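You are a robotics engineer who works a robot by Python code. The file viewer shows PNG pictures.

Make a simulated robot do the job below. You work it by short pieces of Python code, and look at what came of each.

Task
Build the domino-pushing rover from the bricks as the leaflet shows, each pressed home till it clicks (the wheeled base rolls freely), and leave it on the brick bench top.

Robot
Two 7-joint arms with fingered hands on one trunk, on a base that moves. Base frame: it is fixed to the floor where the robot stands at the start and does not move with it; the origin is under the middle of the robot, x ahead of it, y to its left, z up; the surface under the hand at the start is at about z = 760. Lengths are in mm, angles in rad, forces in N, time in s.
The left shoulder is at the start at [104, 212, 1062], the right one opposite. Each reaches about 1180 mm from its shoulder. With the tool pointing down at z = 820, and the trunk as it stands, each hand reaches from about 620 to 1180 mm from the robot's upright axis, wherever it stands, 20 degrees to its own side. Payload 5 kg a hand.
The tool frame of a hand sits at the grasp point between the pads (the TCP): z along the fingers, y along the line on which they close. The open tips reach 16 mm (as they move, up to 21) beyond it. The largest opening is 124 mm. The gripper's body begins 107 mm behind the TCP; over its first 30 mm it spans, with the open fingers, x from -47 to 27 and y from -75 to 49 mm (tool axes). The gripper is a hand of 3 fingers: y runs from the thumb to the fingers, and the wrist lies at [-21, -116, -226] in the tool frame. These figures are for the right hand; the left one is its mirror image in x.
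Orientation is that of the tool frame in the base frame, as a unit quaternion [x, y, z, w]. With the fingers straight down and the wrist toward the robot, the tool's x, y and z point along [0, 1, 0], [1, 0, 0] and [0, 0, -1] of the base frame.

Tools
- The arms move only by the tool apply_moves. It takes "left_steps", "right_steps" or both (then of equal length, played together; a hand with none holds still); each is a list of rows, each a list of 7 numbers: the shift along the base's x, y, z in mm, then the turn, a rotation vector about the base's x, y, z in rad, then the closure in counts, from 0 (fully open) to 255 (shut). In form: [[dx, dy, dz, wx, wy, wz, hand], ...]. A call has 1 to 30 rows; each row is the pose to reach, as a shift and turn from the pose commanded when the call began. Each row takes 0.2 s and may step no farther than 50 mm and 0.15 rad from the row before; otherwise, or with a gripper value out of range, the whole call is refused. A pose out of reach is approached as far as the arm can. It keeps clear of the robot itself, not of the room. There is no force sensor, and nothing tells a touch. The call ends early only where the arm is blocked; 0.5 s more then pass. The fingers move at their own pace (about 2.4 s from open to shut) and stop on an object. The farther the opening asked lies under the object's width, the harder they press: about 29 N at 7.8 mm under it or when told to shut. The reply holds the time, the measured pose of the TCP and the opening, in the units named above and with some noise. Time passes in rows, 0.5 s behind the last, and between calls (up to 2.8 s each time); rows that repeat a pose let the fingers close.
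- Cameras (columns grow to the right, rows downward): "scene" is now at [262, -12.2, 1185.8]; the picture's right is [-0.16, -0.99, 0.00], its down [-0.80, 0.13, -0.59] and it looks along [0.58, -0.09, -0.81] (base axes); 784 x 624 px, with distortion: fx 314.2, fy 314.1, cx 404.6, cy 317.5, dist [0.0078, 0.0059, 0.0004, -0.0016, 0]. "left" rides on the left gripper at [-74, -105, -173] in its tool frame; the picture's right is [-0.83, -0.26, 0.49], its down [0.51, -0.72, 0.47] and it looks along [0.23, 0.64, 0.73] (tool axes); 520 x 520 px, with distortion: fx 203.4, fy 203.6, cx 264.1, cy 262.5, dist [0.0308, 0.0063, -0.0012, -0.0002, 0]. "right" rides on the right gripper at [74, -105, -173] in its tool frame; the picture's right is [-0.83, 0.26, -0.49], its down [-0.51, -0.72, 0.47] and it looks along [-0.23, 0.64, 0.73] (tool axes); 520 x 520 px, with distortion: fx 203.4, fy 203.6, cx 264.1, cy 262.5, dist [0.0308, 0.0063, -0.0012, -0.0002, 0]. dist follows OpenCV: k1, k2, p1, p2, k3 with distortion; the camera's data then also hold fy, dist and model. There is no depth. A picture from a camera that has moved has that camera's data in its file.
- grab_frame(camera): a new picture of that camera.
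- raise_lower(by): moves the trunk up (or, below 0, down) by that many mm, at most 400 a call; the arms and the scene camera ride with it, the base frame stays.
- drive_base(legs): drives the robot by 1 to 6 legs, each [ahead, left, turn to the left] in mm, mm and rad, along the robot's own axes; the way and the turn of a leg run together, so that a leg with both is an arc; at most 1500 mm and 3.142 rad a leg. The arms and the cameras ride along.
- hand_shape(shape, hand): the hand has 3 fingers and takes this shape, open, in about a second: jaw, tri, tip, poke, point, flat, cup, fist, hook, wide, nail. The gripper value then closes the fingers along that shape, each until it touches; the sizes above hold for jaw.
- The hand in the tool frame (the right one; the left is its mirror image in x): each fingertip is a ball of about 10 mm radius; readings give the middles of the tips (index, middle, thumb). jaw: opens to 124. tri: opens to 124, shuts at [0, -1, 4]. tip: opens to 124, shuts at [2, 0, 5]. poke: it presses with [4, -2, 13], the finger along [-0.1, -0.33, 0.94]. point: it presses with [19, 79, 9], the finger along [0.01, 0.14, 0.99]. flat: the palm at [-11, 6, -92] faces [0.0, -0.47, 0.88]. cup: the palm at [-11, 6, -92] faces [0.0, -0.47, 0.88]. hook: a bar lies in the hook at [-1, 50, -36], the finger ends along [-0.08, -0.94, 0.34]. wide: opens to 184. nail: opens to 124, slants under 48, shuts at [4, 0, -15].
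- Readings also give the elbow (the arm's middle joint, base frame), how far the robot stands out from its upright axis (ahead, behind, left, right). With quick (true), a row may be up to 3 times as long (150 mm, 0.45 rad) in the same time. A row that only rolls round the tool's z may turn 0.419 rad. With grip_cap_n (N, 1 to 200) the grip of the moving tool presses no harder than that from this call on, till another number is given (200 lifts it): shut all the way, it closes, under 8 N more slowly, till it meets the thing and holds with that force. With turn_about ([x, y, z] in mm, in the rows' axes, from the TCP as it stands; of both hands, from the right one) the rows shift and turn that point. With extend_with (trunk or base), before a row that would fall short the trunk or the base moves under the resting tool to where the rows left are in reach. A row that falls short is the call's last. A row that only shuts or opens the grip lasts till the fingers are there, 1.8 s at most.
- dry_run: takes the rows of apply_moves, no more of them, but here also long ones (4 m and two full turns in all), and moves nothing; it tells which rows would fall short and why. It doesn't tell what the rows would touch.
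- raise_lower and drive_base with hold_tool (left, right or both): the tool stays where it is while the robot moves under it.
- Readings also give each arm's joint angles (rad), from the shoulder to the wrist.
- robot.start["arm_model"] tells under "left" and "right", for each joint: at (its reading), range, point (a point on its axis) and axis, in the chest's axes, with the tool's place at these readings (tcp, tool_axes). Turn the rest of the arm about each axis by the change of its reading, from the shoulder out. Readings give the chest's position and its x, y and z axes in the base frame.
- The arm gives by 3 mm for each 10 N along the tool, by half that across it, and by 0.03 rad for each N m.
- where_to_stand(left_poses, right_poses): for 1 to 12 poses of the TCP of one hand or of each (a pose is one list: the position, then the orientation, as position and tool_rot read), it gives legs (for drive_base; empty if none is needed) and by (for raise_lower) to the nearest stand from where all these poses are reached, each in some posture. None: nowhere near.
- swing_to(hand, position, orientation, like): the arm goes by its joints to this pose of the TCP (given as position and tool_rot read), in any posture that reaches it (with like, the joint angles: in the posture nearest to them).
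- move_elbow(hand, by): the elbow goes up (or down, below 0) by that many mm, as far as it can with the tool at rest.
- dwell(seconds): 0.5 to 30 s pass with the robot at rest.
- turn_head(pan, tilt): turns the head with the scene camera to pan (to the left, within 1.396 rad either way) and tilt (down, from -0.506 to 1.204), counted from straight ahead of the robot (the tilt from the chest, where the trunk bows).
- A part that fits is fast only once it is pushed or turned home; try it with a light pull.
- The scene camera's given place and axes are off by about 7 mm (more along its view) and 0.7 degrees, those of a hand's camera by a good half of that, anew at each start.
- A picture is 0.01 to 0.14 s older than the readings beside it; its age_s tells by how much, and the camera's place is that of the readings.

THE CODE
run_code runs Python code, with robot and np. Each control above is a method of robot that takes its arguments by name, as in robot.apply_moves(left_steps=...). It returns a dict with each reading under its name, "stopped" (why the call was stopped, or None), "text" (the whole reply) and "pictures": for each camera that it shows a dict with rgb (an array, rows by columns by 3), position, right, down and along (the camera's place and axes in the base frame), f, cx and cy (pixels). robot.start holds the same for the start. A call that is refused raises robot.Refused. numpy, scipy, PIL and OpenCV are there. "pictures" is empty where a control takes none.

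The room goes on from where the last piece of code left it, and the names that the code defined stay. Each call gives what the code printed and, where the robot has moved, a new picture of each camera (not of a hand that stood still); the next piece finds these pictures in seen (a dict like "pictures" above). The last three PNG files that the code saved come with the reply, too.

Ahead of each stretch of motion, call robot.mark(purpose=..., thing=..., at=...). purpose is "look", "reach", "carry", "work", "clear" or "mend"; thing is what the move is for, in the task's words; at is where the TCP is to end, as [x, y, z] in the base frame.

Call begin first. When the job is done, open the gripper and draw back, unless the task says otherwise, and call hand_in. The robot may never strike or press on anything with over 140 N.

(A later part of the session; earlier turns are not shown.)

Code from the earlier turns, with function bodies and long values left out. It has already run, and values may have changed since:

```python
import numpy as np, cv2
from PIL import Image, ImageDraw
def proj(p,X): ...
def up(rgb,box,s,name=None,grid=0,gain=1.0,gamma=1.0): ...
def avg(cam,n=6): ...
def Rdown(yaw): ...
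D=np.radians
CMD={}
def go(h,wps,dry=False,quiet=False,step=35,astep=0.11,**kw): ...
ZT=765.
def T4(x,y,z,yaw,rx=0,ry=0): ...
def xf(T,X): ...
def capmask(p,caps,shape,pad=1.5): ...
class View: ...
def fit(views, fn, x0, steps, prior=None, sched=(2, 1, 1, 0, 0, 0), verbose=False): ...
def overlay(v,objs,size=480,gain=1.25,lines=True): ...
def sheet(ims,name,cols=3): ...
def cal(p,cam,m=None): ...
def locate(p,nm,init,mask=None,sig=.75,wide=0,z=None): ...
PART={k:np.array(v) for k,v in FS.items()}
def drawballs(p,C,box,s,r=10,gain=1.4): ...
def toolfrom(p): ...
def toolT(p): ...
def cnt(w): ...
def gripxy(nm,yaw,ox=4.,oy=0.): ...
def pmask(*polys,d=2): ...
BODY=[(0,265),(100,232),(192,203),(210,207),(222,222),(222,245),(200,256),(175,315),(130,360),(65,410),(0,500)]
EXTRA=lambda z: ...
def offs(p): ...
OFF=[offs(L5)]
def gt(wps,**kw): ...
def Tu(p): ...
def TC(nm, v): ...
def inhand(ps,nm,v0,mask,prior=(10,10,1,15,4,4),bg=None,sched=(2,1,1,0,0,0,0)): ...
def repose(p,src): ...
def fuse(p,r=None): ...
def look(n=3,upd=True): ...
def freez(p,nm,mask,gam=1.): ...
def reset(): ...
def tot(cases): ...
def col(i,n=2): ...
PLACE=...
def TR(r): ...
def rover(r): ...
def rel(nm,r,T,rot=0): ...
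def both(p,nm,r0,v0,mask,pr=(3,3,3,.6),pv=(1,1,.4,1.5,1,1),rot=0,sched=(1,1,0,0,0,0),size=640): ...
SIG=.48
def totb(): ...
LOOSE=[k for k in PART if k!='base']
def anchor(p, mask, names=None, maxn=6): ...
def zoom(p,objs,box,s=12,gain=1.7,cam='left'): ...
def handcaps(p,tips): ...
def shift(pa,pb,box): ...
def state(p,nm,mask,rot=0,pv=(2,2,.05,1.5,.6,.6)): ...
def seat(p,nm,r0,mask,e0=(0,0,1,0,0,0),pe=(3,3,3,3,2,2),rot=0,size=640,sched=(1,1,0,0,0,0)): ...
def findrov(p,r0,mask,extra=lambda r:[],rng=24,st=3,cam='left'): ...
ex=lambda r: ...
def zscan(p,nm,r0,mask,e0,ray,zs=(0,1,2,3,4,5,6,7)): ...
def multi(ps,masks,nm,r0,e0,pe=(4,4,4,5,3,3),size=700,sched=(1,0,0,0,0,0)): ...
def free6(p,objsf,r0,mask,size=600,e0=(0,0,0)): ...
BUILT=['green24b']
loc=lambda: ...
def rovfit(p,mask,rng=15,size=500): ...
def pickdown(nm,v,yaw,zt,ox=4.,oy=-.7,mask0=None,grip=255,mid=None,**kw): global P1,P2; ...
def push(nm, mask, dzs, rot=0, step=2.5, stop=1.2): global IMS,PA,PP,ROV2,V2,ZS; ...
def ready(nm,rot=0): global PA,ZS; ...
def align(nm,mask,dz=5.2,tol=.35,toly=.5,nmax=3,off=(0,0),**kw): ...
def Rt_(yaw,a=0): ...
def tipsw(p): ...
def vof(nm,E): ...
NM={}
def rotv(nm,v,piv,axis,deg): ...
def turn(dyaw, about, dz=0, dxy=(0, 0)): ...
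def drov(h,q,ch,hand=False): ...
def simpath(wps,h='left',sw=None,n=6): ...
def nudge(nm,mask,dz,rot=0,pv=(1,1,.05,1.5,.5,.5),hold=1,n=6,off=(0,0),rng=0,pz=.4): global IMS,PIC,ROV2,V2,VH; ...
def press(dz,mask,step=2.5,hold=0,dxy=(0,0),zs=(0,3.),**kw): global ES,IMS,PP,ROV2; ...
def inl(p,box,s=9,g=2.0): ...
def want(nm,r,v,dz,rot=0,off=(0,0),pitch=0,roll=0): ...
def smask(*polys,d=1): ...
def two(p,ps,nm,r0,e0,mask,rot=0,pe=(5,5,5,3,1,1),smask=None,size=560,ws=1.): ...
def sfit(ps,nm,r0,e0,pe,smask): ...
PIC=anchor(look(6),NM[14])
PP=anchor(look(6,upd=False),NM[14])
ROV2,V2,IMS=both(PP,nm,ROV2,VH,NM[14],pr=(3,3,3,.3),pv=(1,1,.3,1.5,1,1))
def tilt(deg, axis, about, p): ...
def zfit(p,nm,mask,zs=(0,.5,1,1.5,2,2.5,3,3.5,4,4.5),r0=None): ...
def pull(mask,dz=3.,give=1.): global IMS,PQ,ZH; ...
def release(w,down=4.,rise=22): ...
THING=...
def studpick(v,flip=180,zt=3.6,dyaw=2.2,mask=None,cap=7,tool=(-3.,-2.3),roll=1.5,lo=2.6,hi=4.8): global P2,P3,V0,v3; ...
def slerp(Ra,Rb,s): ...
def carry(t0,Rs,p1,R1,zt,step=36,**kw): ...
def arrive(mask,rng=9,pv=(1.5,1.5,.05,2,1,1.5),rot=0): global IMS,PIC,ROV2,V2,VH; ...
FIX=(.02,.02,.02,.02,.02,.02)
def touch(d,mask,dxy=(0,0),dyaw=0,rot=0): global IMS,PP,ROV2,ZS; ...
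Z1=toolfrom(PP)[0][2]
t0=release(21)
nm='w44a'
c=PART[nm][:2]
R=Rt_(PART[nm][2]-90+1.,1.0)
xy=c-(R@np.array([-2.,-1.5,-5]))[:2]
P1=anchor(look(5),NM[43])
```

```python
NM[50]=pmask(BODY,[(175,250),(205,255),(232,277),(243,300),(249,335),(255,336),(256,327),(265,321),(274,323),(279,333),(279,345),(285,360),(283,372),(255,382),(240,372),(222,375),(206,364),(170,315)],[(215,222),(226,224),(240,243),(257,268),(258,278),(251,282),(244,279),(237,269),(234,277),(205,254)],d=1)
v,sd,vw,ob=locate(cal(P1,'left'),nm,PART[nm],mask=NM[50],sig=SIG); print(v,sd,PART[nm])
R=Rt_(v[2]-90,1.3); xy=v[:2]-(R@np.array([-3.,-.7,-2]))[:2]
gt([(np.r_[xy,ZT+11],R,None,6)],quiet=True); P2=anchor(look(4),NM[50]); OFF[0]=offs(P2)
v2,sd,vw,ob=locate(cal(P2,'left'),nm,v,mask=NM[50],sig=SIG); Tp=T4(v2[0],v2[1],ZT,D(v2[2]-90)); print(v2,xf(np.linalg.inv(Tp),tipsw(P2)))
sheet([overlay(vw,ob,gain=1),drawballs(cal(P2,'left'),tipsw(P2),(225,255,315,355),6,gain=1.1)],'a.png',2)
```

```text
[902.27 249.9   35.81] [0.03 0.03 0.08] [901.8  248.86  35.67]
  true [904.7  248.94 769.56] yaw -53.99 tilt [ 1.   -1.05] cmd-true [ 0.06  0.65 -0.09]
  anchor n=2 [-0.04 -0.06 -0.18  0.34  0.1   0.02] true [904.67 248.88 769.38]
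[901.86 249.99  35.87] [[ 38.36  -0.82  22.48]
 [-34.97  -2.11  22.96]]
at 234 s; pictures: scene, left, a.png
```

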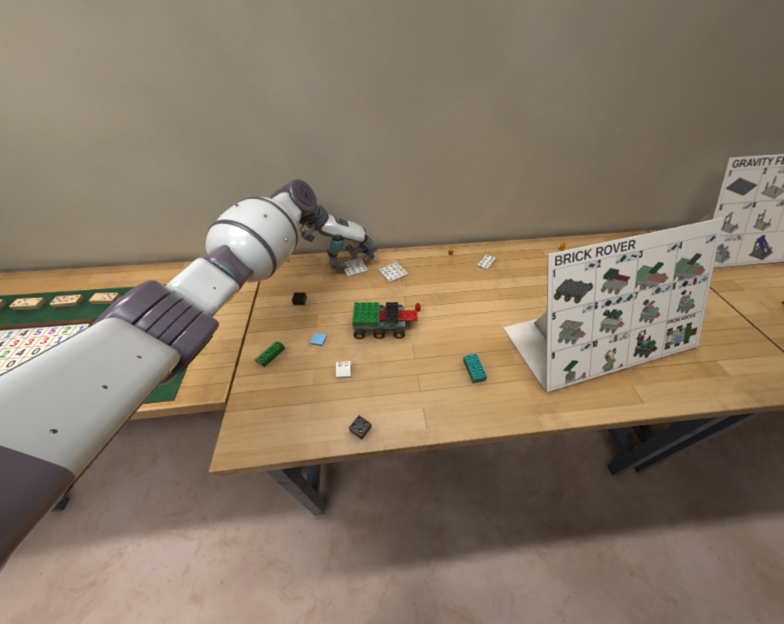

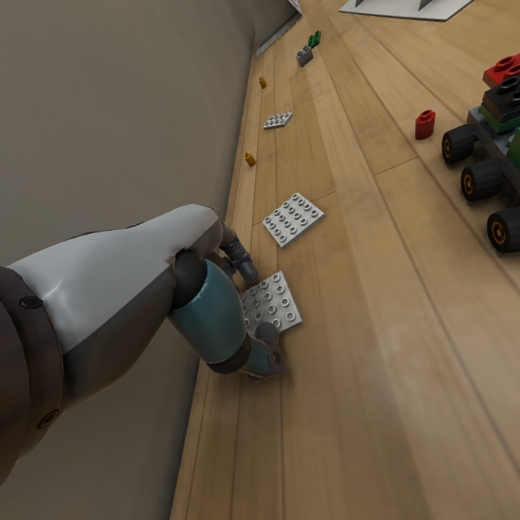

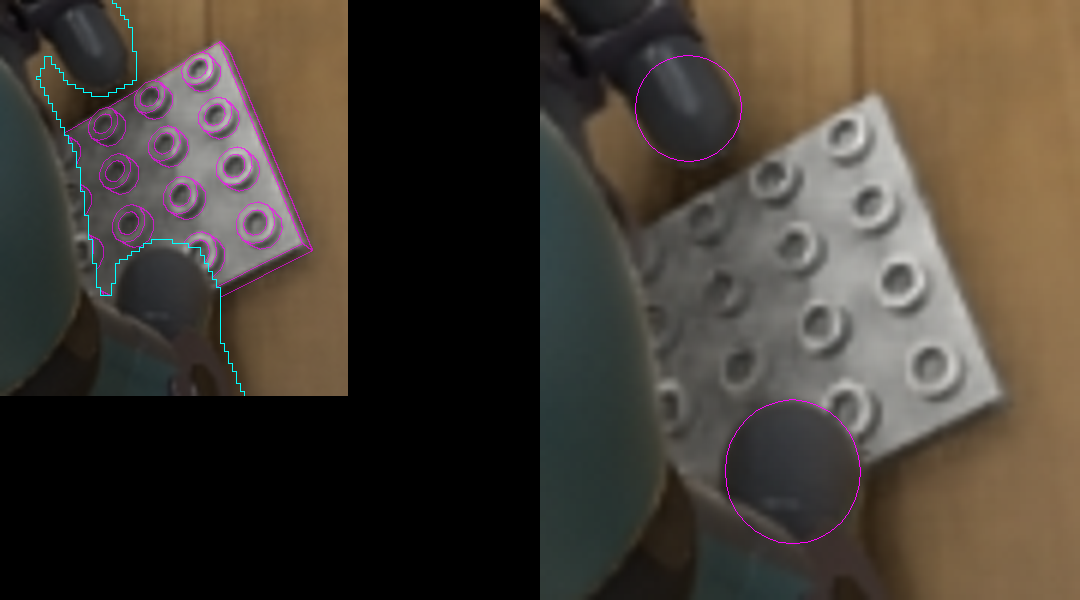

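```python
R=Rt_(v2[2]-90,1.3); xy=v2[:2]-(R@np.array([-3.,-.7,-2]))[:2]
gt([(np.r_[xy,ZT+9.5],R,None),(np.r_[xy,ZT+3.8],R,None,3)]); P2=anchor(look(4,upd=False),NM[50])
v2,sd,vw,ob=locate(cal(P2,'left'),nm,v2,mask=NM[50],sig=SIG); Tp=T4(v2[0],v2[1],ZT,D(v2[2]-90)); T_=xf(np.linalg.inv(Tp),tipsw(P2)); print(v2,T_)
if T_[:,2].mean()<19.3 and abs(T_[:,0].mean())<1.8:
    p0,R0=CMD['left']; go('left',[(p0+[0,0,-1.2],None,255),(p0+[0,0,-2.4],None,None),(None,None,None)],grip_cap_n=8); P3=anchor(look(5,upd=False),NM[43])
    v3,sd,vw,ob=locate(cal(P3,'left'),nm,v2,mask=NM[43],sig=SIG); Tp=T4(v3[0],v3[1],ZT,D(v3[2]-90)); print(v3,xf(np.linalg.inv(Tp),tipsw(P3)))
    V0=vof(nm,np.linalg.inv(Tu(P3))@Tp); print('V0',V0); up(P3['rgb'],(190,220,350,400),6,'b.png',grid=10,gain=1.1)
```

```text
left t 234.7 pos [906.2 251.  765.2] err [ 1.38 -0.85  2.43] yaw -53.9 rerr(deg) [-0.13  0.    0.24] w 51.6 q [ 1.41  0.49 -0.65  0.76  1.35 -1.15 -1.03] elb [413.8, 353.4, 1028.1] tips [[-2.5, 36.1, -11.1], [11.7, -4.8, -57.3], [-1.3, -36.2, -12.6]]
  true [905.84 251.25 765.23] yaw -53.93 tilt [ 0.59 -1.04] cmd-true [-1.02  0.6  -2.46]
  anchor n=2 [-0.6  -0.19 -0.14 -0.03 -0.03 -0.29] true [905.24 251.06 765.09]
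[902.16 249.63  35.79] [[ 36.51   1.02  18.07]
 [-35.81   1.9   18.07]]
left t 235.8 pos [905.  251.2 762.7] err [ 0.18 -0.65  2.33] yaw -53.9 rerr(deg) [-0.17  0.11  0.24] w 49.3 q [ 1.41  0.48 -0.65  0.76  1.35 -1.15 -1.03] elb [411.2, 351.7, 1030.2] tips [[-2.9, 33.5, -14.8], [12.4, -4.7, -61.9], [-1.6, -34.1, -15.1]]
  true [904.93 250.75 762.42] yaw -53.89 tilt [ 0.48 -1.05] cmd-true [-0.11  1.11 -2.05]
  anchor n=2 [-0.   -0.04  0.15 -0.2  -0.05 -0.03] true [904.92 250.7  762.57]
[903.94 250.19  36.95] [[ 33.33  -2.24  19.17]
 [-34.23   0.06  18.12]]
V0 [-0.17 -1.09 -3.7   0.85  0.23  1.14]
at 236 s; pictures: scene, left, b.png
```

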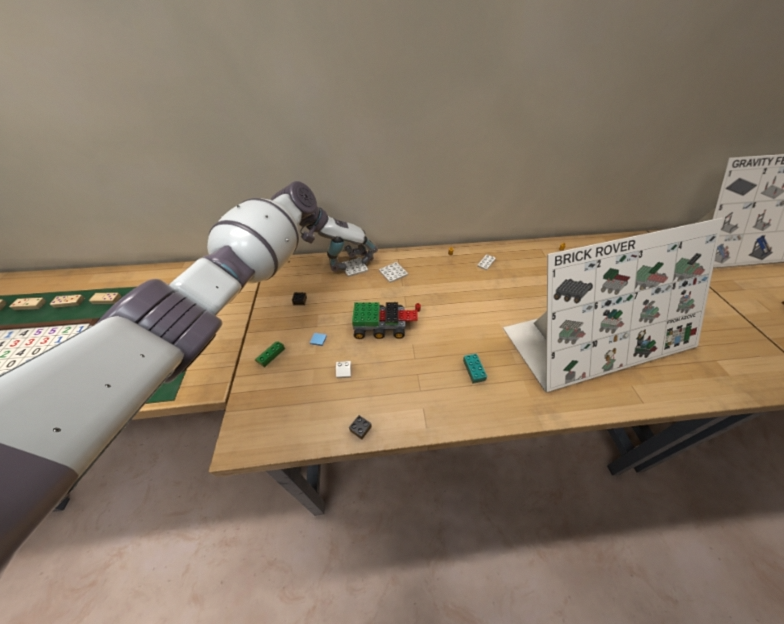

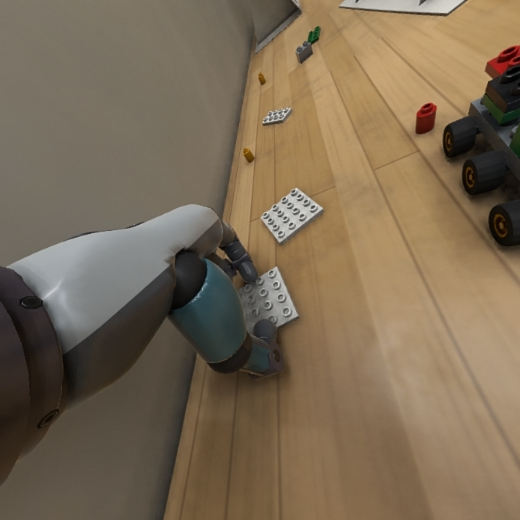

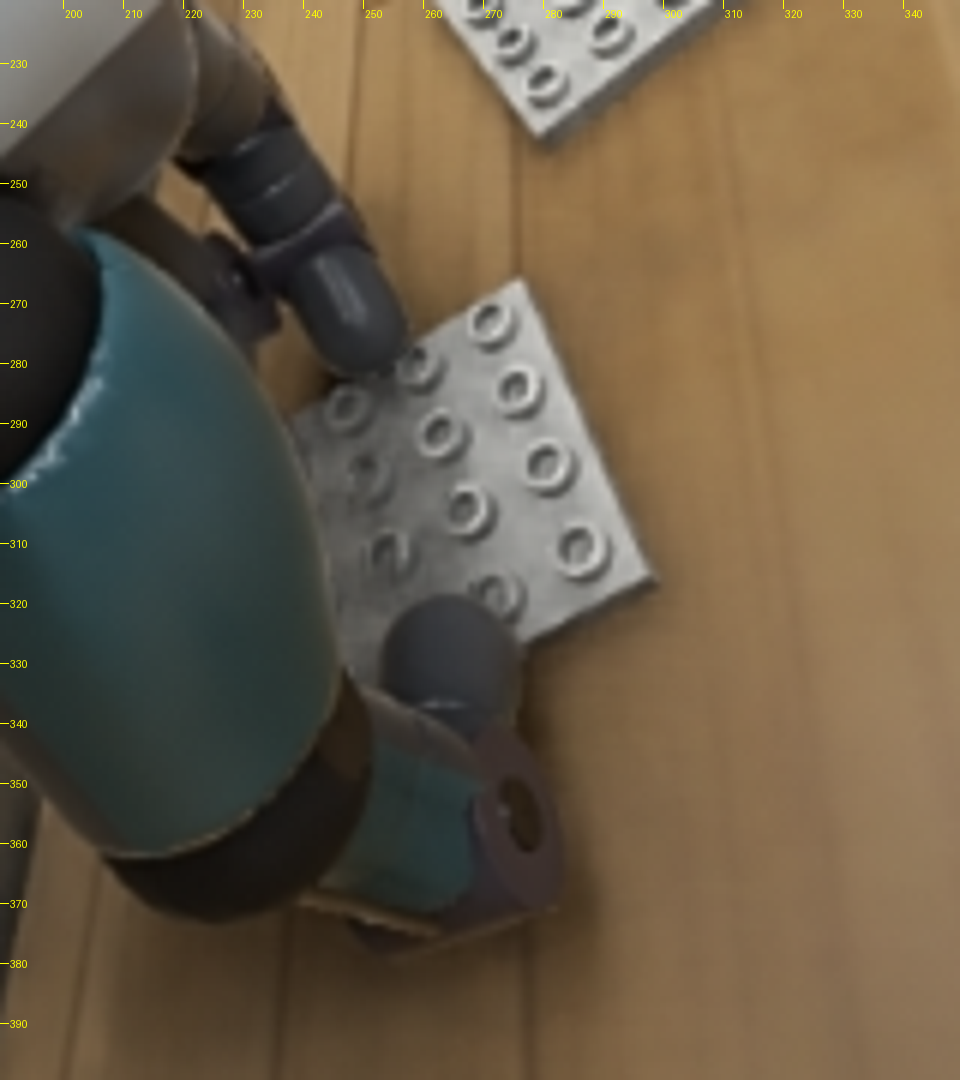

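```python
NM[46]=pmask(BODY,[(175,250),(205,255),(232,277),(243,300),(247,331),(253,333),(255,324),(264,318),(273,321),(277,331),(278,343),(284,358),(282,371),(255,380),(240,372),(222,375),(206,364),(170,315)],[(215,222),(226,224),(240,243),(257,268),(258,278),(251,283),(244,280),(237,269),(234,279),(205,254)],d=1)
v3,sd,vw,ob=locate(cal(P3,'left'),nm,v3,mask=NM[46],sig=SIG); V0=vof(nm,np.linalg.inv(Tu(P3))@T4(v3[0],v3[1],ZT,D(v3[2]-90))); print(V0)
VH=V0.copy(); ROV2=np.array([697.2,120.2,-78.55,-.3]); p1,R1=want(nm,ROV2,VH,10)
robot.mark(purpose='carry',thing=THING[nm],at=[float(x) for x in p1-[0,0,10]])
p0,R0=CMD['left']; r=go('left',[(p0+[0,0,17],None,None,8.5)]); P4=anchor(look(5),NM[46]); OFF[0]=offs(P4)
VH,ims=inhand([P4],nm,V0,NM[46],prior=(3,3,.5,4,4,4)); sheet(ims+[overlay(vw,ob,420,1)],'a.png',2)
```

```text
[-0.16 -1.09 -3.7   0.83  0.23  1.14]
left t 236.6 pos [904.3 250.5 778.6] err [-0.52 -1.35  1.23] yaw -53.9 rerr(deg) [-0.13  0.    0.24] w 49.1 q [ 1.41  0.5  -0.65  0.79  1.35 -1.17 -1.  ] elb [410.4, 361.1, 1028.0] tips [[-2.9, 33.5, -14.8], [12.0, -4.3, -69.6], [-3.4, -34.9, -16.1]]
  true [904.74 250.73 778.67] yaw -53.97 tilt [ 0.59 -1.03] cmd-true [ 0.08  1.13 -1.3 ]
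  anchor n=2 [-0.12  0.34 -0.46  0.21  0.02  0.11] true [904.62 251.07 778.21]
inhand w44a [-0.33 -1.28 -4.02  1.1  -0.47  0.13] +- [0.14 0.08 0.19 0.1  0.25 0.16] rms [13.0]
at 237 s; pictures: scene, left, a.png
```

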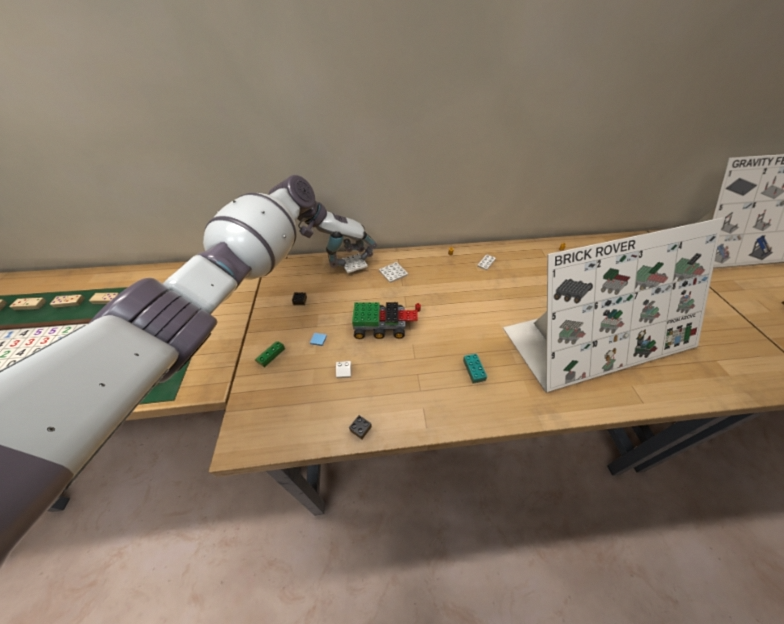

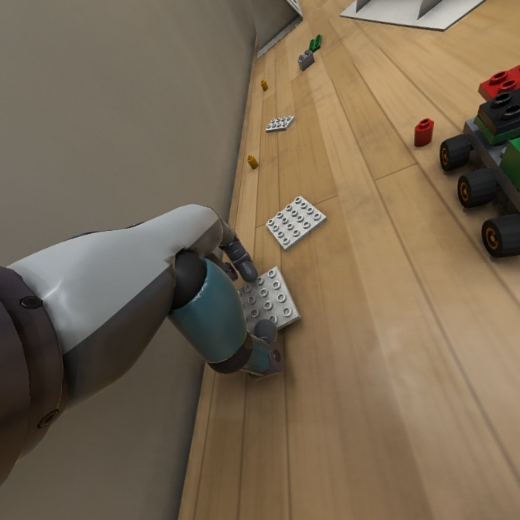

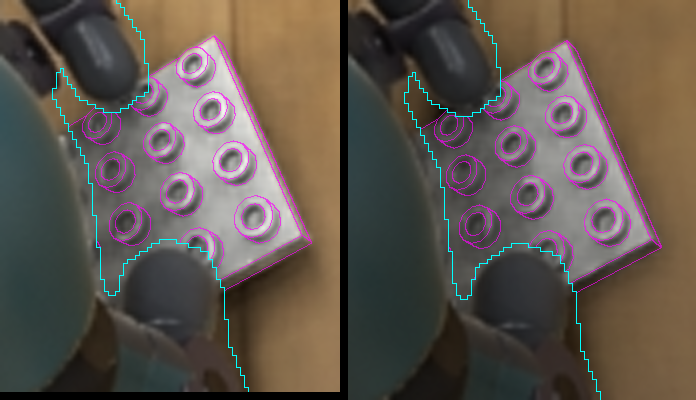

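```python
def carry(t0,Rs,p1,R1,zt,step=36,lift=True,**kw):
    d=p1[:2]-t0[:2]; L=np.linalg.norm(d); a=min(.2,35/L); b=1-min(.1,14/L); zm=max(zt,t0[2]+20)
    return gt(([(t0+[0,0,16],None,None,8)] if lift else [])+[(np.r_[t0[:2]+d*a,t0[2]*.35+zm*.65],slerp(Rs,R1,a),None,24),(np.r_[t0[:2]+d*.5,zm+3],slerp(Rs,R1,.55),None,step),(np.r_[t0[:2]+d*b,zm],R1,None,step),(np.r_[p1[:2],p1[2]*.5+zm*.5],R1,None,16),(p1,R1,None,9)],**kw)
VH[2]=-3.9; p1,R1=want(nm,ROV2,VH,10); t0,Rs=toolfrom(P4); OFF[0]=(np.array([0,1.,-1.4]),OFF[0][1])
carry(t0,Rs,p1,R1,838,lift=False); arrive(NM[46])
```

```text
left t 239.1 pos [692.2 152.1 824.8] err [ 0.04 -0.37  2.1 ] yaw -79.7 rerr(deg) [0.05 0.13 0.15] w 49.1 q [ 1.14  0.75 -0.68  1.6   1.46 -1.33 -0.89] elb [293.6, 461.0, 989.7] tips [[-2.9, 33.5, -14.8], [11.7, -2.3, -70.3], [-3.4, -34.9, -16.1]]
  true [692.36 151.78 824.39] yaw -79.68 tilt [0.33 0.1 ] cmd-true [-0.2   0.69 -1.69]
  anchor n=3 [-0.65 -0.69 -0.73 -0.75 -0.14  0.51] true [691.71 151.09 823.66]
  roll search [(0.253, 0.0), (0.267, 3.0), (0.301, -3.0), (0.34, -6.0)]
rover [697.14 118.61 -77.7   -0.34] +- [0.06 0.11 0.05 0.14] hand [-0.4  -1.31 -3.88  1.23 -1.04 -0.03] +- [0.06 0.05 0.05 0.08 0.2  0.13] rms 13.6
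  REL(x,y,z,yaw,rx,ry) [-1.33  0.28  9.62 -0.72 -0.7  -0.02]
at 239 s; pictures: scene, left, a.png
```

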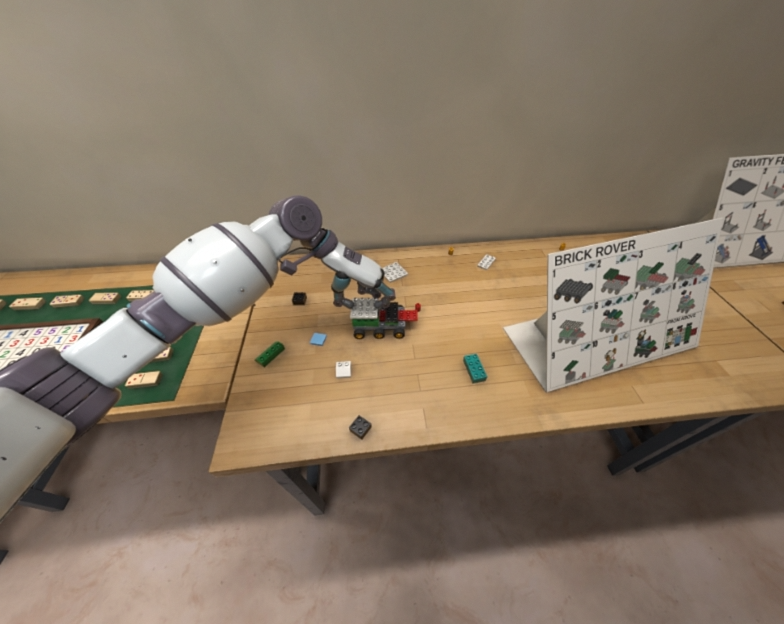

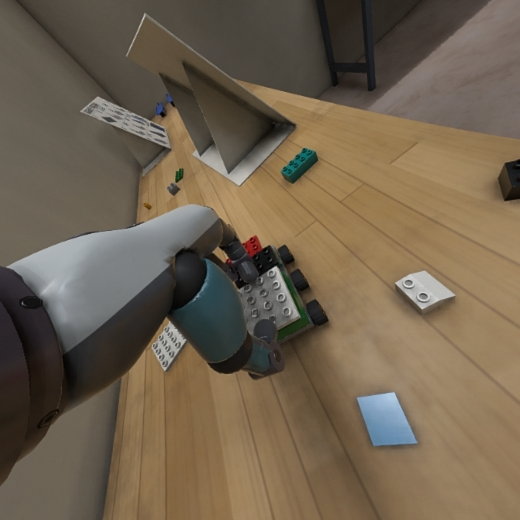

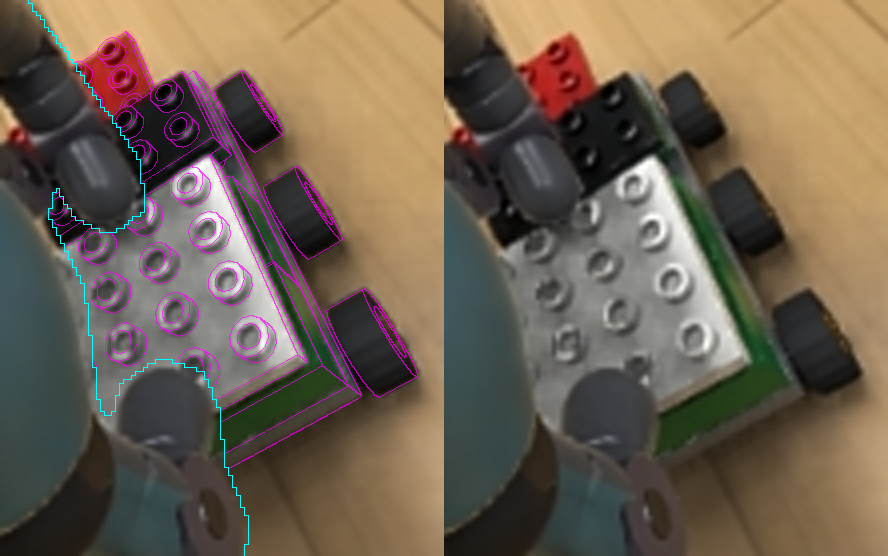

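```python
S=avg('scene',12)
def hcaps(p):
    T=toolT(p); t=np.array(p['rd']['left_fingertips'],float); c=[]
    for ch in ([np.r_[t[0],10.5],np.r_[t[0]+[0,25,-10],12.5],np.r_[t[0][0],t[0][1]*.5+42,-60,14],np.r_[0,40,-100,22]],[np.r_[t[2],11.5],np.r_[t[2]+[0,-24,-7],13.5],np.r_[0,t[2][1]*.6-40,-55,17],np.r_[-3,-45,-100,25]],[np.r_[t[1],12],np.r_[13,25,-42,13],np.r_[13,45,-70,14]]):
        for a,b in zip(ch,ch[1:]): c.append((np.r_[xf(T,a[:3]),a[3]],np.r_[xf(T,b[:3]),b[3]]))
    return c
def srov(S,p,extra=[],r0=None):
    q=cal(S,'scene'); SM=capmask(q,hcaps(p),(624,784),pad=4); r0=ROV2 if r0 is None else r0
    fn=lambda x,k:rover(x)+extra; x0=np.r_[r0[:3],0]; vw=View(q,fn(x0,0),mask=SM,sig=.7,pad=7,SS=10)
    x,sd=fit([vw],fn,x0,(.5,.5,.4,.5),prior=(3,3,3,.3),sched=(1,0,0,0,0,0,0)); print('scene rover',x,sd,vw.rms); return x,[overlay(vw,fn(x,0),640)]
x,ims=srov(S,PIC,[(nm,Tu(PIC)@TC(nm,V2))]); x,ims=srov(S,PIC,[(nm,Tu(PIC)@TC(nm,V2))],r0=[697,120,-78.6]); sheet(ims,'a.png')
for p_ in (P1,P4):
    fn=lambda x,k:rover(x); vw=View(cal(p_,'left'),fn(ROV2,0),mask=NM[50],sig=SIG,pad=8,SS=5)
    print(fit([vw],fn,ROV2,(.3,.3,.3,.3),prior=(5,5,3,.4),sched=(2,1,0,0,0,0)))
```

```text
scene rover [698.05 118.5  -77.99  -0.1 ] [0.24 0.15 0.15 0.25] 14.01113
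scene rover [698.16 118.53 -77.99  -0.2 ] [0.24 0.15 0.15 0.26] 14.020281
(array([697.39, 119.44, -77.73,  -0.15]), array([0.02, 0.09, 0.02, 0.06]))
(array([697.65, 118.79, -77.71,  -0.3 ]), array([0.02, 0.09, 0.02, 0.06]))
at 239 s; pictures: a.png
```

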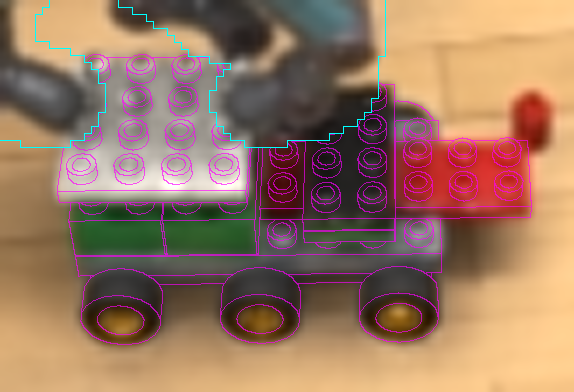

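```python
VH=.6*V2+.4*VH
e=nudge(nm,NM[46],5.9,hold=0,pv=(1,1,.05,1,.5,.5),pz=.3); print(e); sheet(IMS,'a.png',2)
```

```text
true [692.68 150.79 820.87] yaw -79.07 tilt [0.72 0.12] cmd-true [-0.58  0.35 -1.87]
  anchor n=3 [-0.7  -0.36 -1.33 -0.46 -0.25 -0.17] true [691.99 150.44 819.54]
rover [697.15 118.61 -77.59  -0.43] +- [0.07 0.12 0.05 0.14] hand [-0.35 -1.21 -3.9   1.21 -0.7  -0.04] +- [0.06 0.05 0.05 0.09 0.2  0.13] rms 13.3
  REL(x,y,z,yaw,rx,ry) [-0.56  0.61  5.56 -0.28  0.04 -0.09]
[-0.57  0.59  5.56 -0.29  0.01 -0.07]
at 240 s; pictures: scene, left, a.png
```

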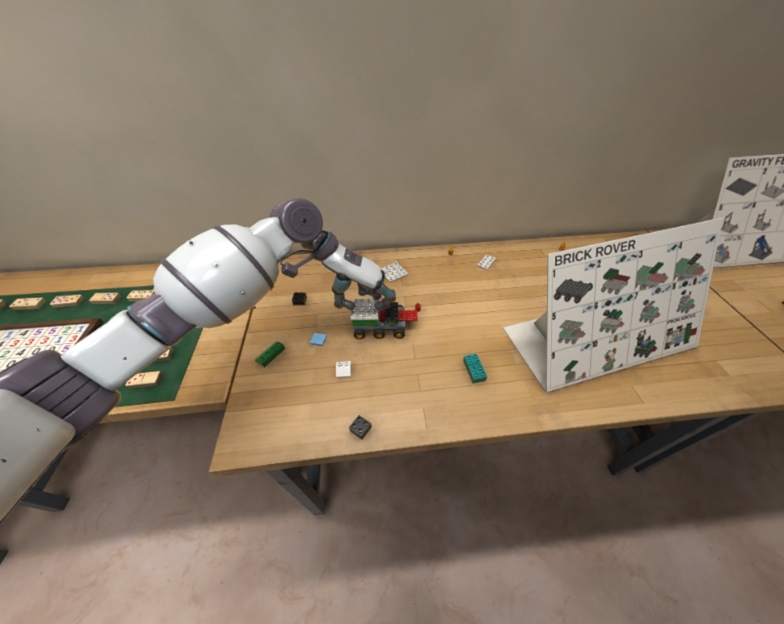

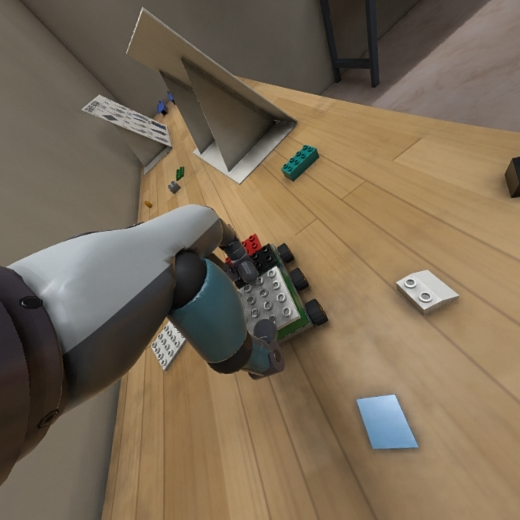

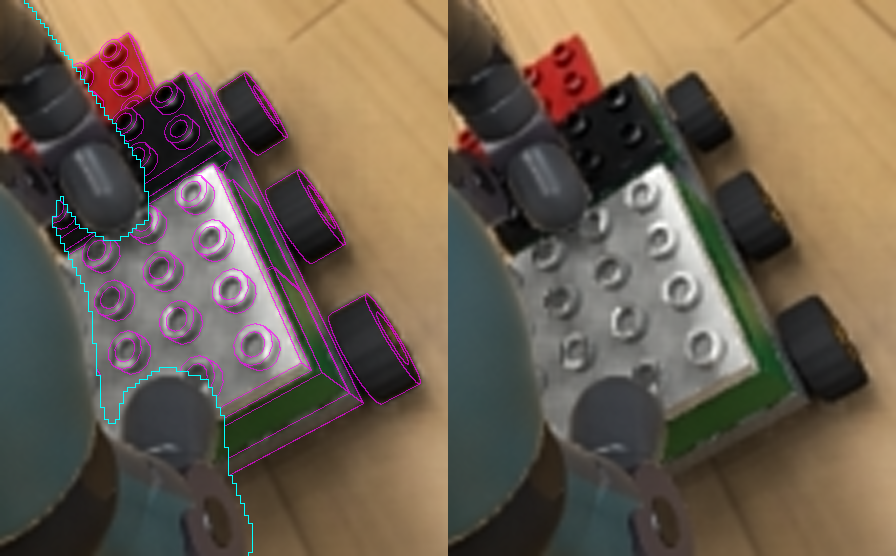

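```python
Z0f=toolfrom(fuse(PIC))[0][2]
def touch(d,mask,dxy=(0,0),dyaw=0,rot=0,pv=None,pre=False):
    global PP,ROV2,IMS,ZS,V2
    ZS=toolfrom(PIC)[0][2]-rel(nm,ROV2,Tu(PIC)@TC(nm,VH),rot)[2]
    p1,R1=turn(dyaw,xf(TR(ROV2),PLACE[nm]),0,dxy); robot.mark(purpose='work',thing=THING[nm],at=[float(p1[0]),float(p1[1]),float(ZS)])
    go('left',[(p1+[0,0,-d*k],R1,None) for k in ((.08,.15,.45,.75,1) if pre else (.2,.6,1))],quiet=True)
    PP=anchor(look(6,upd=False),mask); ROV2,V2,IMS=both(PP,nm,ROV2,VH,mask,pr=(3,3,3,.3),pv=pv or FIX,rot=rot); sheet(IMS,'a.png',2)
    print('   force about %.0f N'%((toolfrom(PP)[0][2]-CMD['left'][0][2]-2)/.3))
    for z in (3.,4.5): seat(PP,nm,ROV2,mask,e0=(0,0,z,0,0,0),pe=(3,3,.02,3,.1,.1),sched=(1,0,0,0,0,0),rot=rot)
touch(5.5,NM[46],dxy=(.7,-.5),dyaw=.29,pv=(1,1,.05,1,.5,.5),pre=True)
```

```text
true [692.59 149.26 817.71] yaw -78.54 tilt [0.77 0.01] cmd-true [-0.82  1.1  -4.22]
  anchor n=3 [-0.7  -0.41 -1.04 -0.61 -0.21  0.1 ] true [691.88 148.85 816.67]
rover [697.06 117.67 -77.7   -0.68] +- [0.06 0.11 0.05 0.13] hand [ 0.85 -1.31 -3.9   0.82 -0.33  0.27] +- [0.06 0.05 0.05 0.09 0.2  0.12] rms 13.0
  REL(x,y,z,yaw,rx,ry) [ 1.27  0.3   2.95 -0.02  0.43  0.08]
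   force about 4 N
rover [697.06 117.66 -77.72  -0.65] SEAT w44a [ 1.15  0.13  3.   -0.1   0.05  0.08] +- [0.07 0.06 0.02 0.09 0.09 0.08] rms 12.9
rover [697.24 117.27 -77.69  -1.19] SEAT w44a [ 0.16 -0.19  4.5  -0.05  0.06  0.19] +- [0.08 0.07 0.02 0.09 0.09 0.08] rms 12.9
at 241 s; pictures: scene, left, a.png
```

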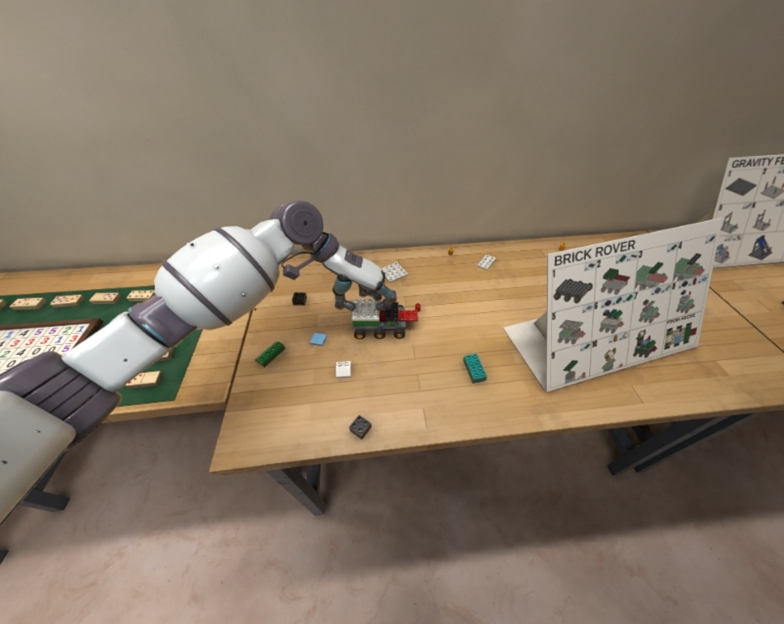

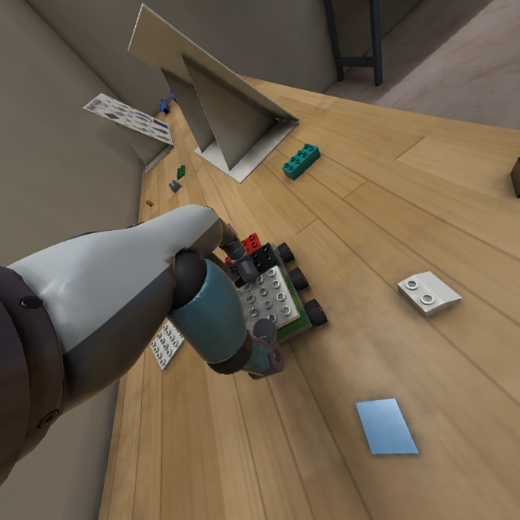

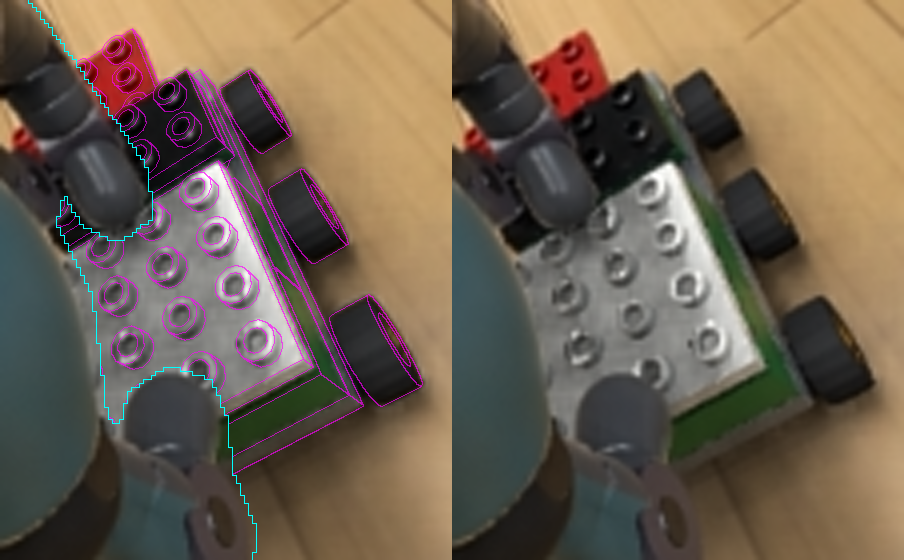

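```python
a,b=PIC,PP
for k,bx in dict(index=(238,255,254,278),thumbball=(256,316,276,330),thumbhl=(256,332,272,342),disc=(270,345,284,366),near=(266,268,294,318),far=(243,282,262,320)).items(): print(k,shift(a,b,bx))
print(PIC['rd']['left_fingertips'],PP['rd']['left_fingertips'],PIC['rd']['left_width'],PP['rd']['left_width'])
S=avg('scene',16); SM=capmask(cal(S,'scene'),hcaps(PP),(624,784),pad=3)
x,ims=sfit(S,nm,ROV2,(0.5,0,3.7,0,0,0),(3,.2,2,1,.1,.1),SM)
sheet(ims+zoom(PP,rover(ROV2)+[(nm,Tu(PP)@TC(nm,V2))],(262,255,322,345),7,1.3),'a.png',3)
```

```text
index [-0.09 -0.52]
thumbball [-0.55 -0.66]
thumbhl [-0.36 -0.19]
disc [-0.08 -0.07]
near [-0.06 -0.88]
far [-0.27 -1.09]
[[-2.9, 33.5, -14.8], [11.7, -2.3, -70.3], [-3.4, -34.9, -16.1]] [[-3.5, 33.5, -13.9], [11.7, -2.3, -70.3], [-3.2, -34.1, -16.6]] 49.1 46.5
scene rover [697.92 117.7  -78.13  -0.14] REL [-0.24  0.07  6.15  1.55 -0.04 -0.01] +- [0.46 0.2  0.41 0.54 0.1  0.1 ] 14.39109
at 241 s; pictures: a.png
```

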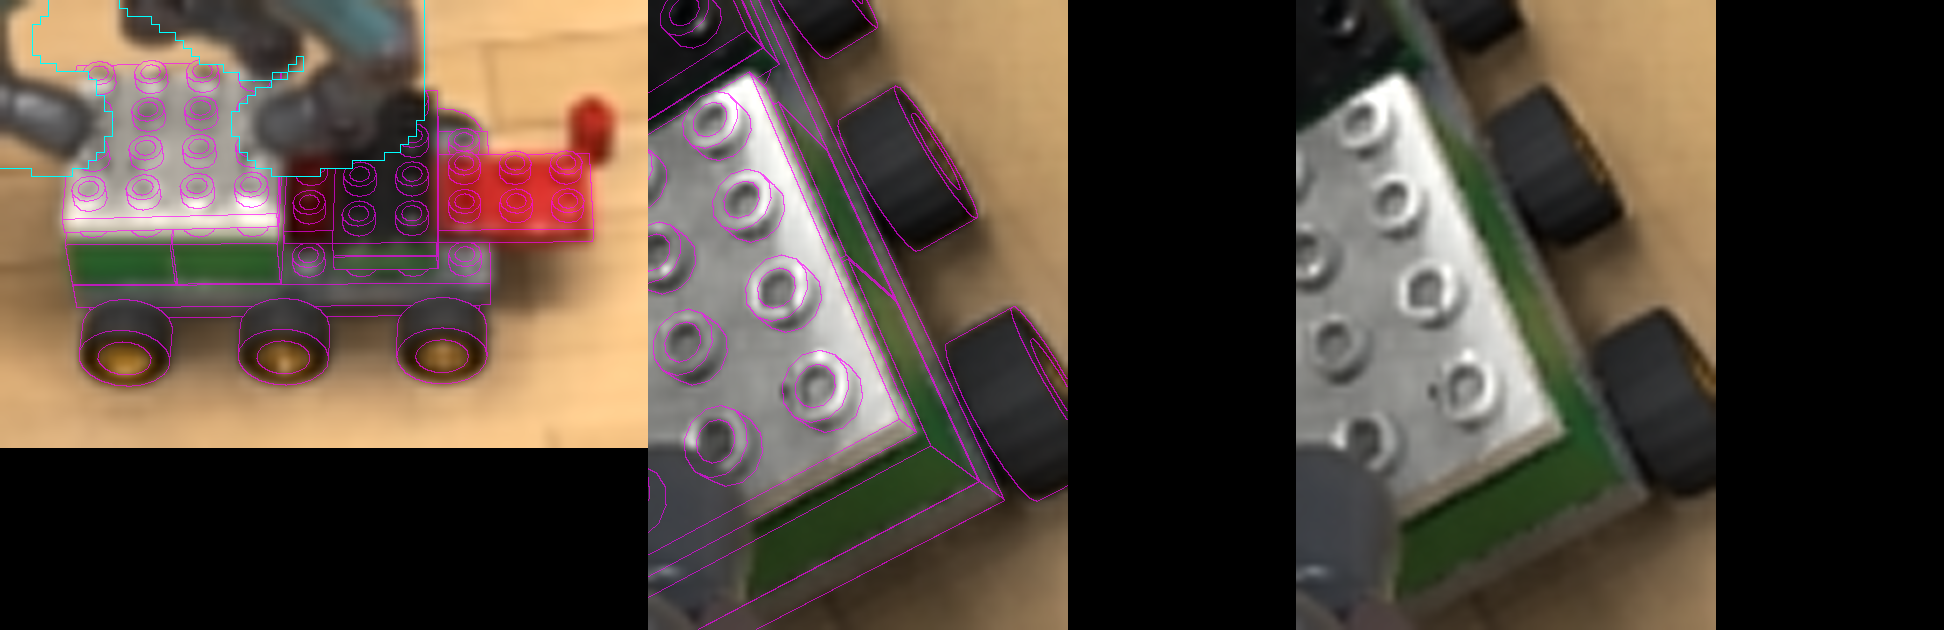

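```python
PPa=PP; press(5,NM[46],1.7,zs=(3.,))
r_,V2,IMS=both(PP,nm,ROV2,V2,NM[46],pr=(3,3,3,.3),pv=(1,1,.05,1,.5,.5)); sheet(IMS,'a.png',2)
for k,bx in dict(index=(238,255,254,278),thumbball=(256,316,276,330),near=(266,268,294,318),far=(243,282,262,320),wheel=(304,296,332,328),red=(244,234,264,256)).items(): print(k,shift(PPa,PP,bx))
```

```text
true [692.39 150.12 816.48] yaw -78.55 tilt [ 0.95 -0.13] cmd-true [-0.63  0.24 -7.99]
  anchor n=3 [-0.56 -0.84 -0.89 -0.76 -0.2   0.24] true [691.83 149.27 815.6 ]
  roll search [(0.262, 0.0), (0.269, -1.5), (0.27, 1.5), (0.312, -3.0)]
rover [697.17 117.15 -77.62  -1.18] SEAT w44a [ 0.06 -0.06  4.3  -0.13  0.47  0.77] +- [0.05 0.04 0.11 0.09 0.16 0.11] rms 12.4
   hand z 815.60, force about 17 N, w 46.4 tips [[-2.9, 34.2, -15.1], [11.7, -2.3, -70.3], [-3.2, -34.1, -16.6]]
rover [697.09 117.51 -77.68  -0.86] +- [0.06 0.11 0.05 0.13] hand [ 2.01 -1.11 -3.89  0.51 -0.31  0.34] +- [0.05 0.05 0.05 0.09 0.17 0.11] rms 12.4
  REL(x,y,z,yaw,rx,ry) [ 1.84  0.54  2.07 -0.33  0.59 -0.03]
index [-0.4  -0.62]
thumbball [-0.48 -0.62]
near [-0.46 -0.75]
far [-0.3  -0.89]
wheel [-0.35 -0.63]
red [-0.25 -0.54]
at 242 s; pictures: scene, a.png
```

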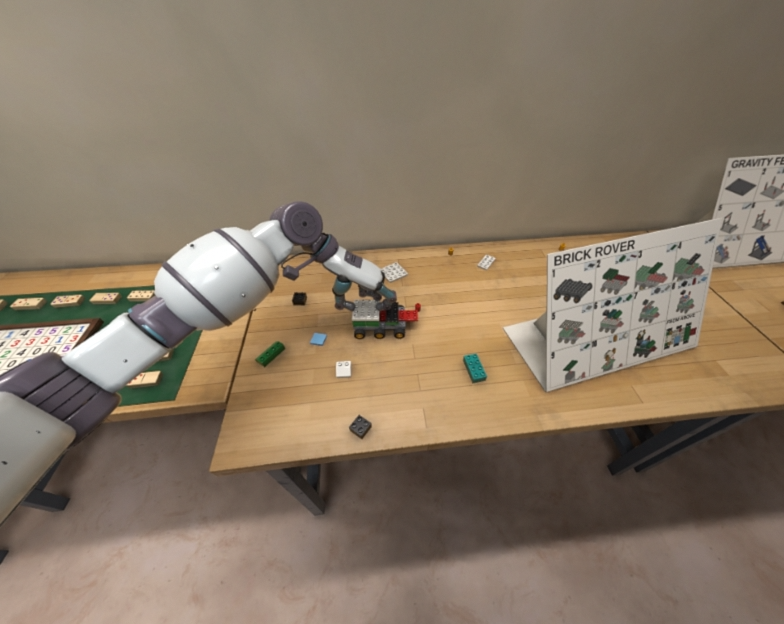

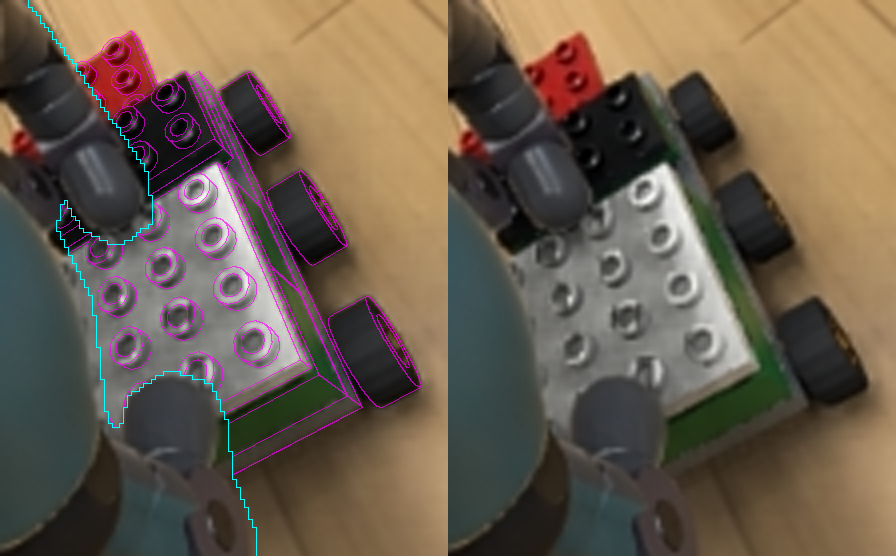

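```python
def profile(p,r,face,u0,u1,z0,z1,c,lin=2.2):
    # mean colour against height on a vertical plane of the rover ('x': plane x=c, 'y': plane y=c)
    q=cal(p,'left'); T=TR(r); zs=np.arange(z0,z1,.25); us=np.arange(u0,u1,.5); Z,U=np.meshgrid(zs,us,indexing='ij')
    X=np.stack([np.full_like(U,c),U,Z] if face=='x' else [U,np.full_like(U,c),Z],-1); uv=proj(q,xf(T,X.reshape(-1,3))).reshape(Z.shape+(2,)).astype(np.float32)
    I=cv2.remap(np.asarray(p['rgb'],np.float32),uv[...,0],uv[...,1],cv2.INTER_CUBIC); o=xf(np.linalg.inv(T),q['position']); m=X.reshape(-1,3).mean(0); d=m-o
    return zs,I.mean(1),I,(d[0] if face=='x' else d[1])/-d[2]
import matplotlib; matplotlib.use('Agg'); import matplotlib.pyplot as plt
fig,ax=plt.subplots(2,1,figsize=(12,9))
for p_,r_,ls in ((PPa,np.array([697.06,117.67,-77.7,-.68]),'-'),(PP,np.array([697.09,117.51,-77.68,-.86]),'--')):
    for k,(f,u0,u1,c) in enumerate((('x',-28,-14,-63.8),('y',-60,-8,-31.8))):
        zs,m,I,s=profile(p_,r_,f,u0,u1,-5,55,c); print(f,s)
        for ch,cl in enumerate('rgb'): ax[k].plot(zs,m[:,ch],cl+ls)
for a in ax:
    a.grid(); a.set_xticks(np.arange(-4,56,2))
    for z in (0,9.6,28.8): a.axvline(z,color='k')
plt.tight_layout(); plt.savefig('a.png',dpi=90)
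```

```text
Traceback (most recent call last):
  File "code174", line 7, in <module>
    import matplotlib; matplotlib.use('Agg'); import matplotlib.pyplot as plt
    ^^^^^^^^^^^^^^^^^
ModuleNotFoundError: No module named 'matplotlib'
at 242 s; pictures: none, as the robot has not moved
```

```python
def plotprof(items,name='a.png',z0=-5,z1=55,marks=(0,9.6,28.8)):
    W=1200;H=330; im=Image.new('RGB',(W,H*len(items)),(255,255,255)); d=ImageDraw.Draw(im); X=lambda z:(z-z0)/(z1-z0)*W
    for k,it in enumerate(items):
        for z in range(int(z0)//2*2,int(z1),2): d.line([(X(z),k*H),(X(z),k*H+H-15)],fill=(225,225,225)); d.text((X(z)-5,k*H+H-14),str(z),fill=(0,0,0))
        for z in marks: d.line([(X(z),k*H),(X(z),k*H+H-15)],fill=(0,0,0))
        for zs,m in it:
            for ch,cl in enumerate(((220,0,0),(0,160,0),(0,0,220))): d.line([(X(z),k*H+H-15-v*1.2) for z,v in zip(zs,m[:,ch])],fill=cl)
    im.save(name)
its=[[],[]]
for p_,r_ in ((PPa,np.array([697.06,117.67,-77.7,-.68])),(PP,np.array([697.09,117.51,-77.68,-.86]))):
    for k,(f,u0,u1,c) in enumerate((('x',-28,-14,-63.8),('y',-60,-8,-31.8))):
        zs,m,I,s=profile(p_,r_,f,u0,u1,-5,55,c); print(f,s); its[k].append((zs,m))
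plotprof(its)
```

```text
x 0.41433781211654075
y 0.22895393088079966
x 0.42391662345721426
y 0.23252233490708904
at 242 s; pictures: a.png
```

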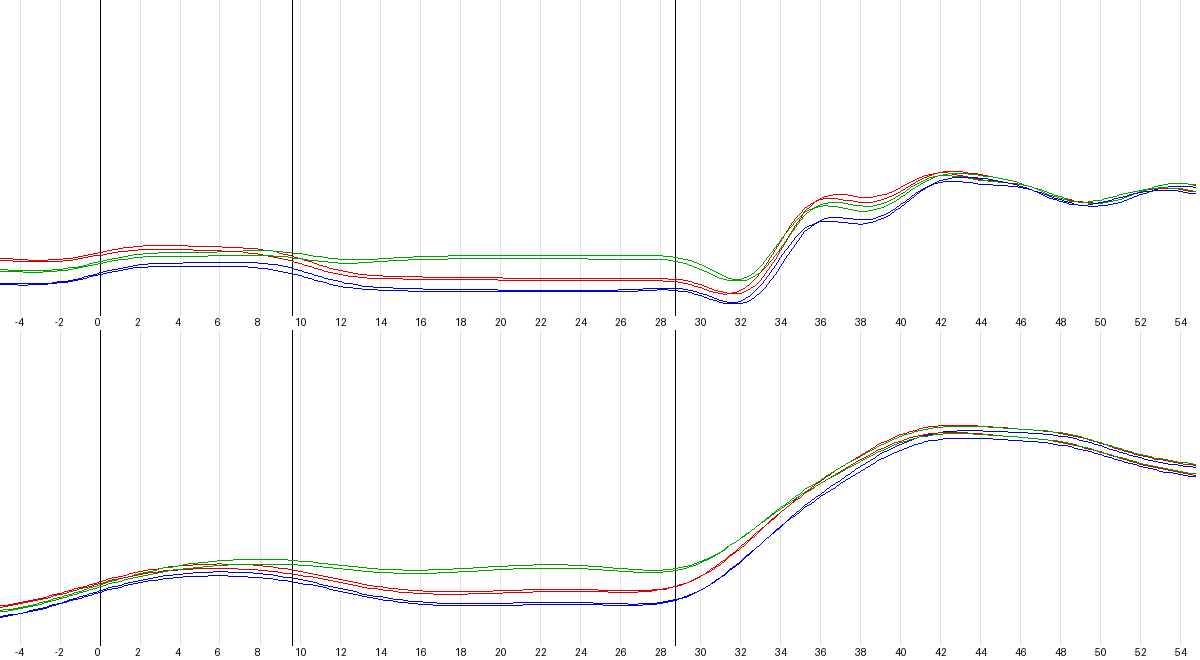

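```python
def gap(p,r):
    zs,m,I,s=profile(p,r,'x',-28,-14,-5,55,-63.8); return zs,m
def relshift(a,b):
    for k,bx in dict(index=(238,255,254,278),thumbball=(256,316,276,330),near=(266,268,294,318),far=(243,282,262,320),wheel=(304,296,332,328),red=(244,234,264,256)).items(): print(k,shift(a,b,bx),end=' ')
    print()
PPb=PP; rb=ROV2.copy(); press(13,NM[46],2.6,zs=(3.,),grip_cap_n=15); relshift(PPb,PP); sheet(IMS,'a.png',2); plotprof([[gap(PPb,rb),gap(PP,ROV2)]],'b.png')
```

```text
true [693.61 147.22 814.59] yaw -78.67 tilt [ 1.21 -0.51] cmd-true [ -1.84   3.14 -19.09]
  anchor n=3 [-1.29 -0.3  -0.95 -0.64 -0.12  0.75] true [692.32 146.92 813.64]
  roll search [(0.259, 3.0), (0.27, 1.5), (0.301, 0.0), (0.326, 4.5)]
rover [697.71 114.31 -77.69  -0.94] SEAT w44a [ 0.06 -0.08  3.75 -0.07  0.27  0.7 ] +- [0.05 0.04 0.11 0.1  0.16 0.12] rms 13.4
   hand z 813.64, force about 54 N, w 47.5 tips [[-3.3, 35.0, -16.3], [11.7, -2.3, -70.3], [-3.3, -33.0, -18.0]]
index [-0.77 -0.89] thumbball [-1.6   0.05] near [-0.85 -1.13] far [-0.52 -1.41] wheel [-0.66 -0.89] red [-0.62 -0.8 ]
at 243 s; pictures: scene, a.png, b.png
```

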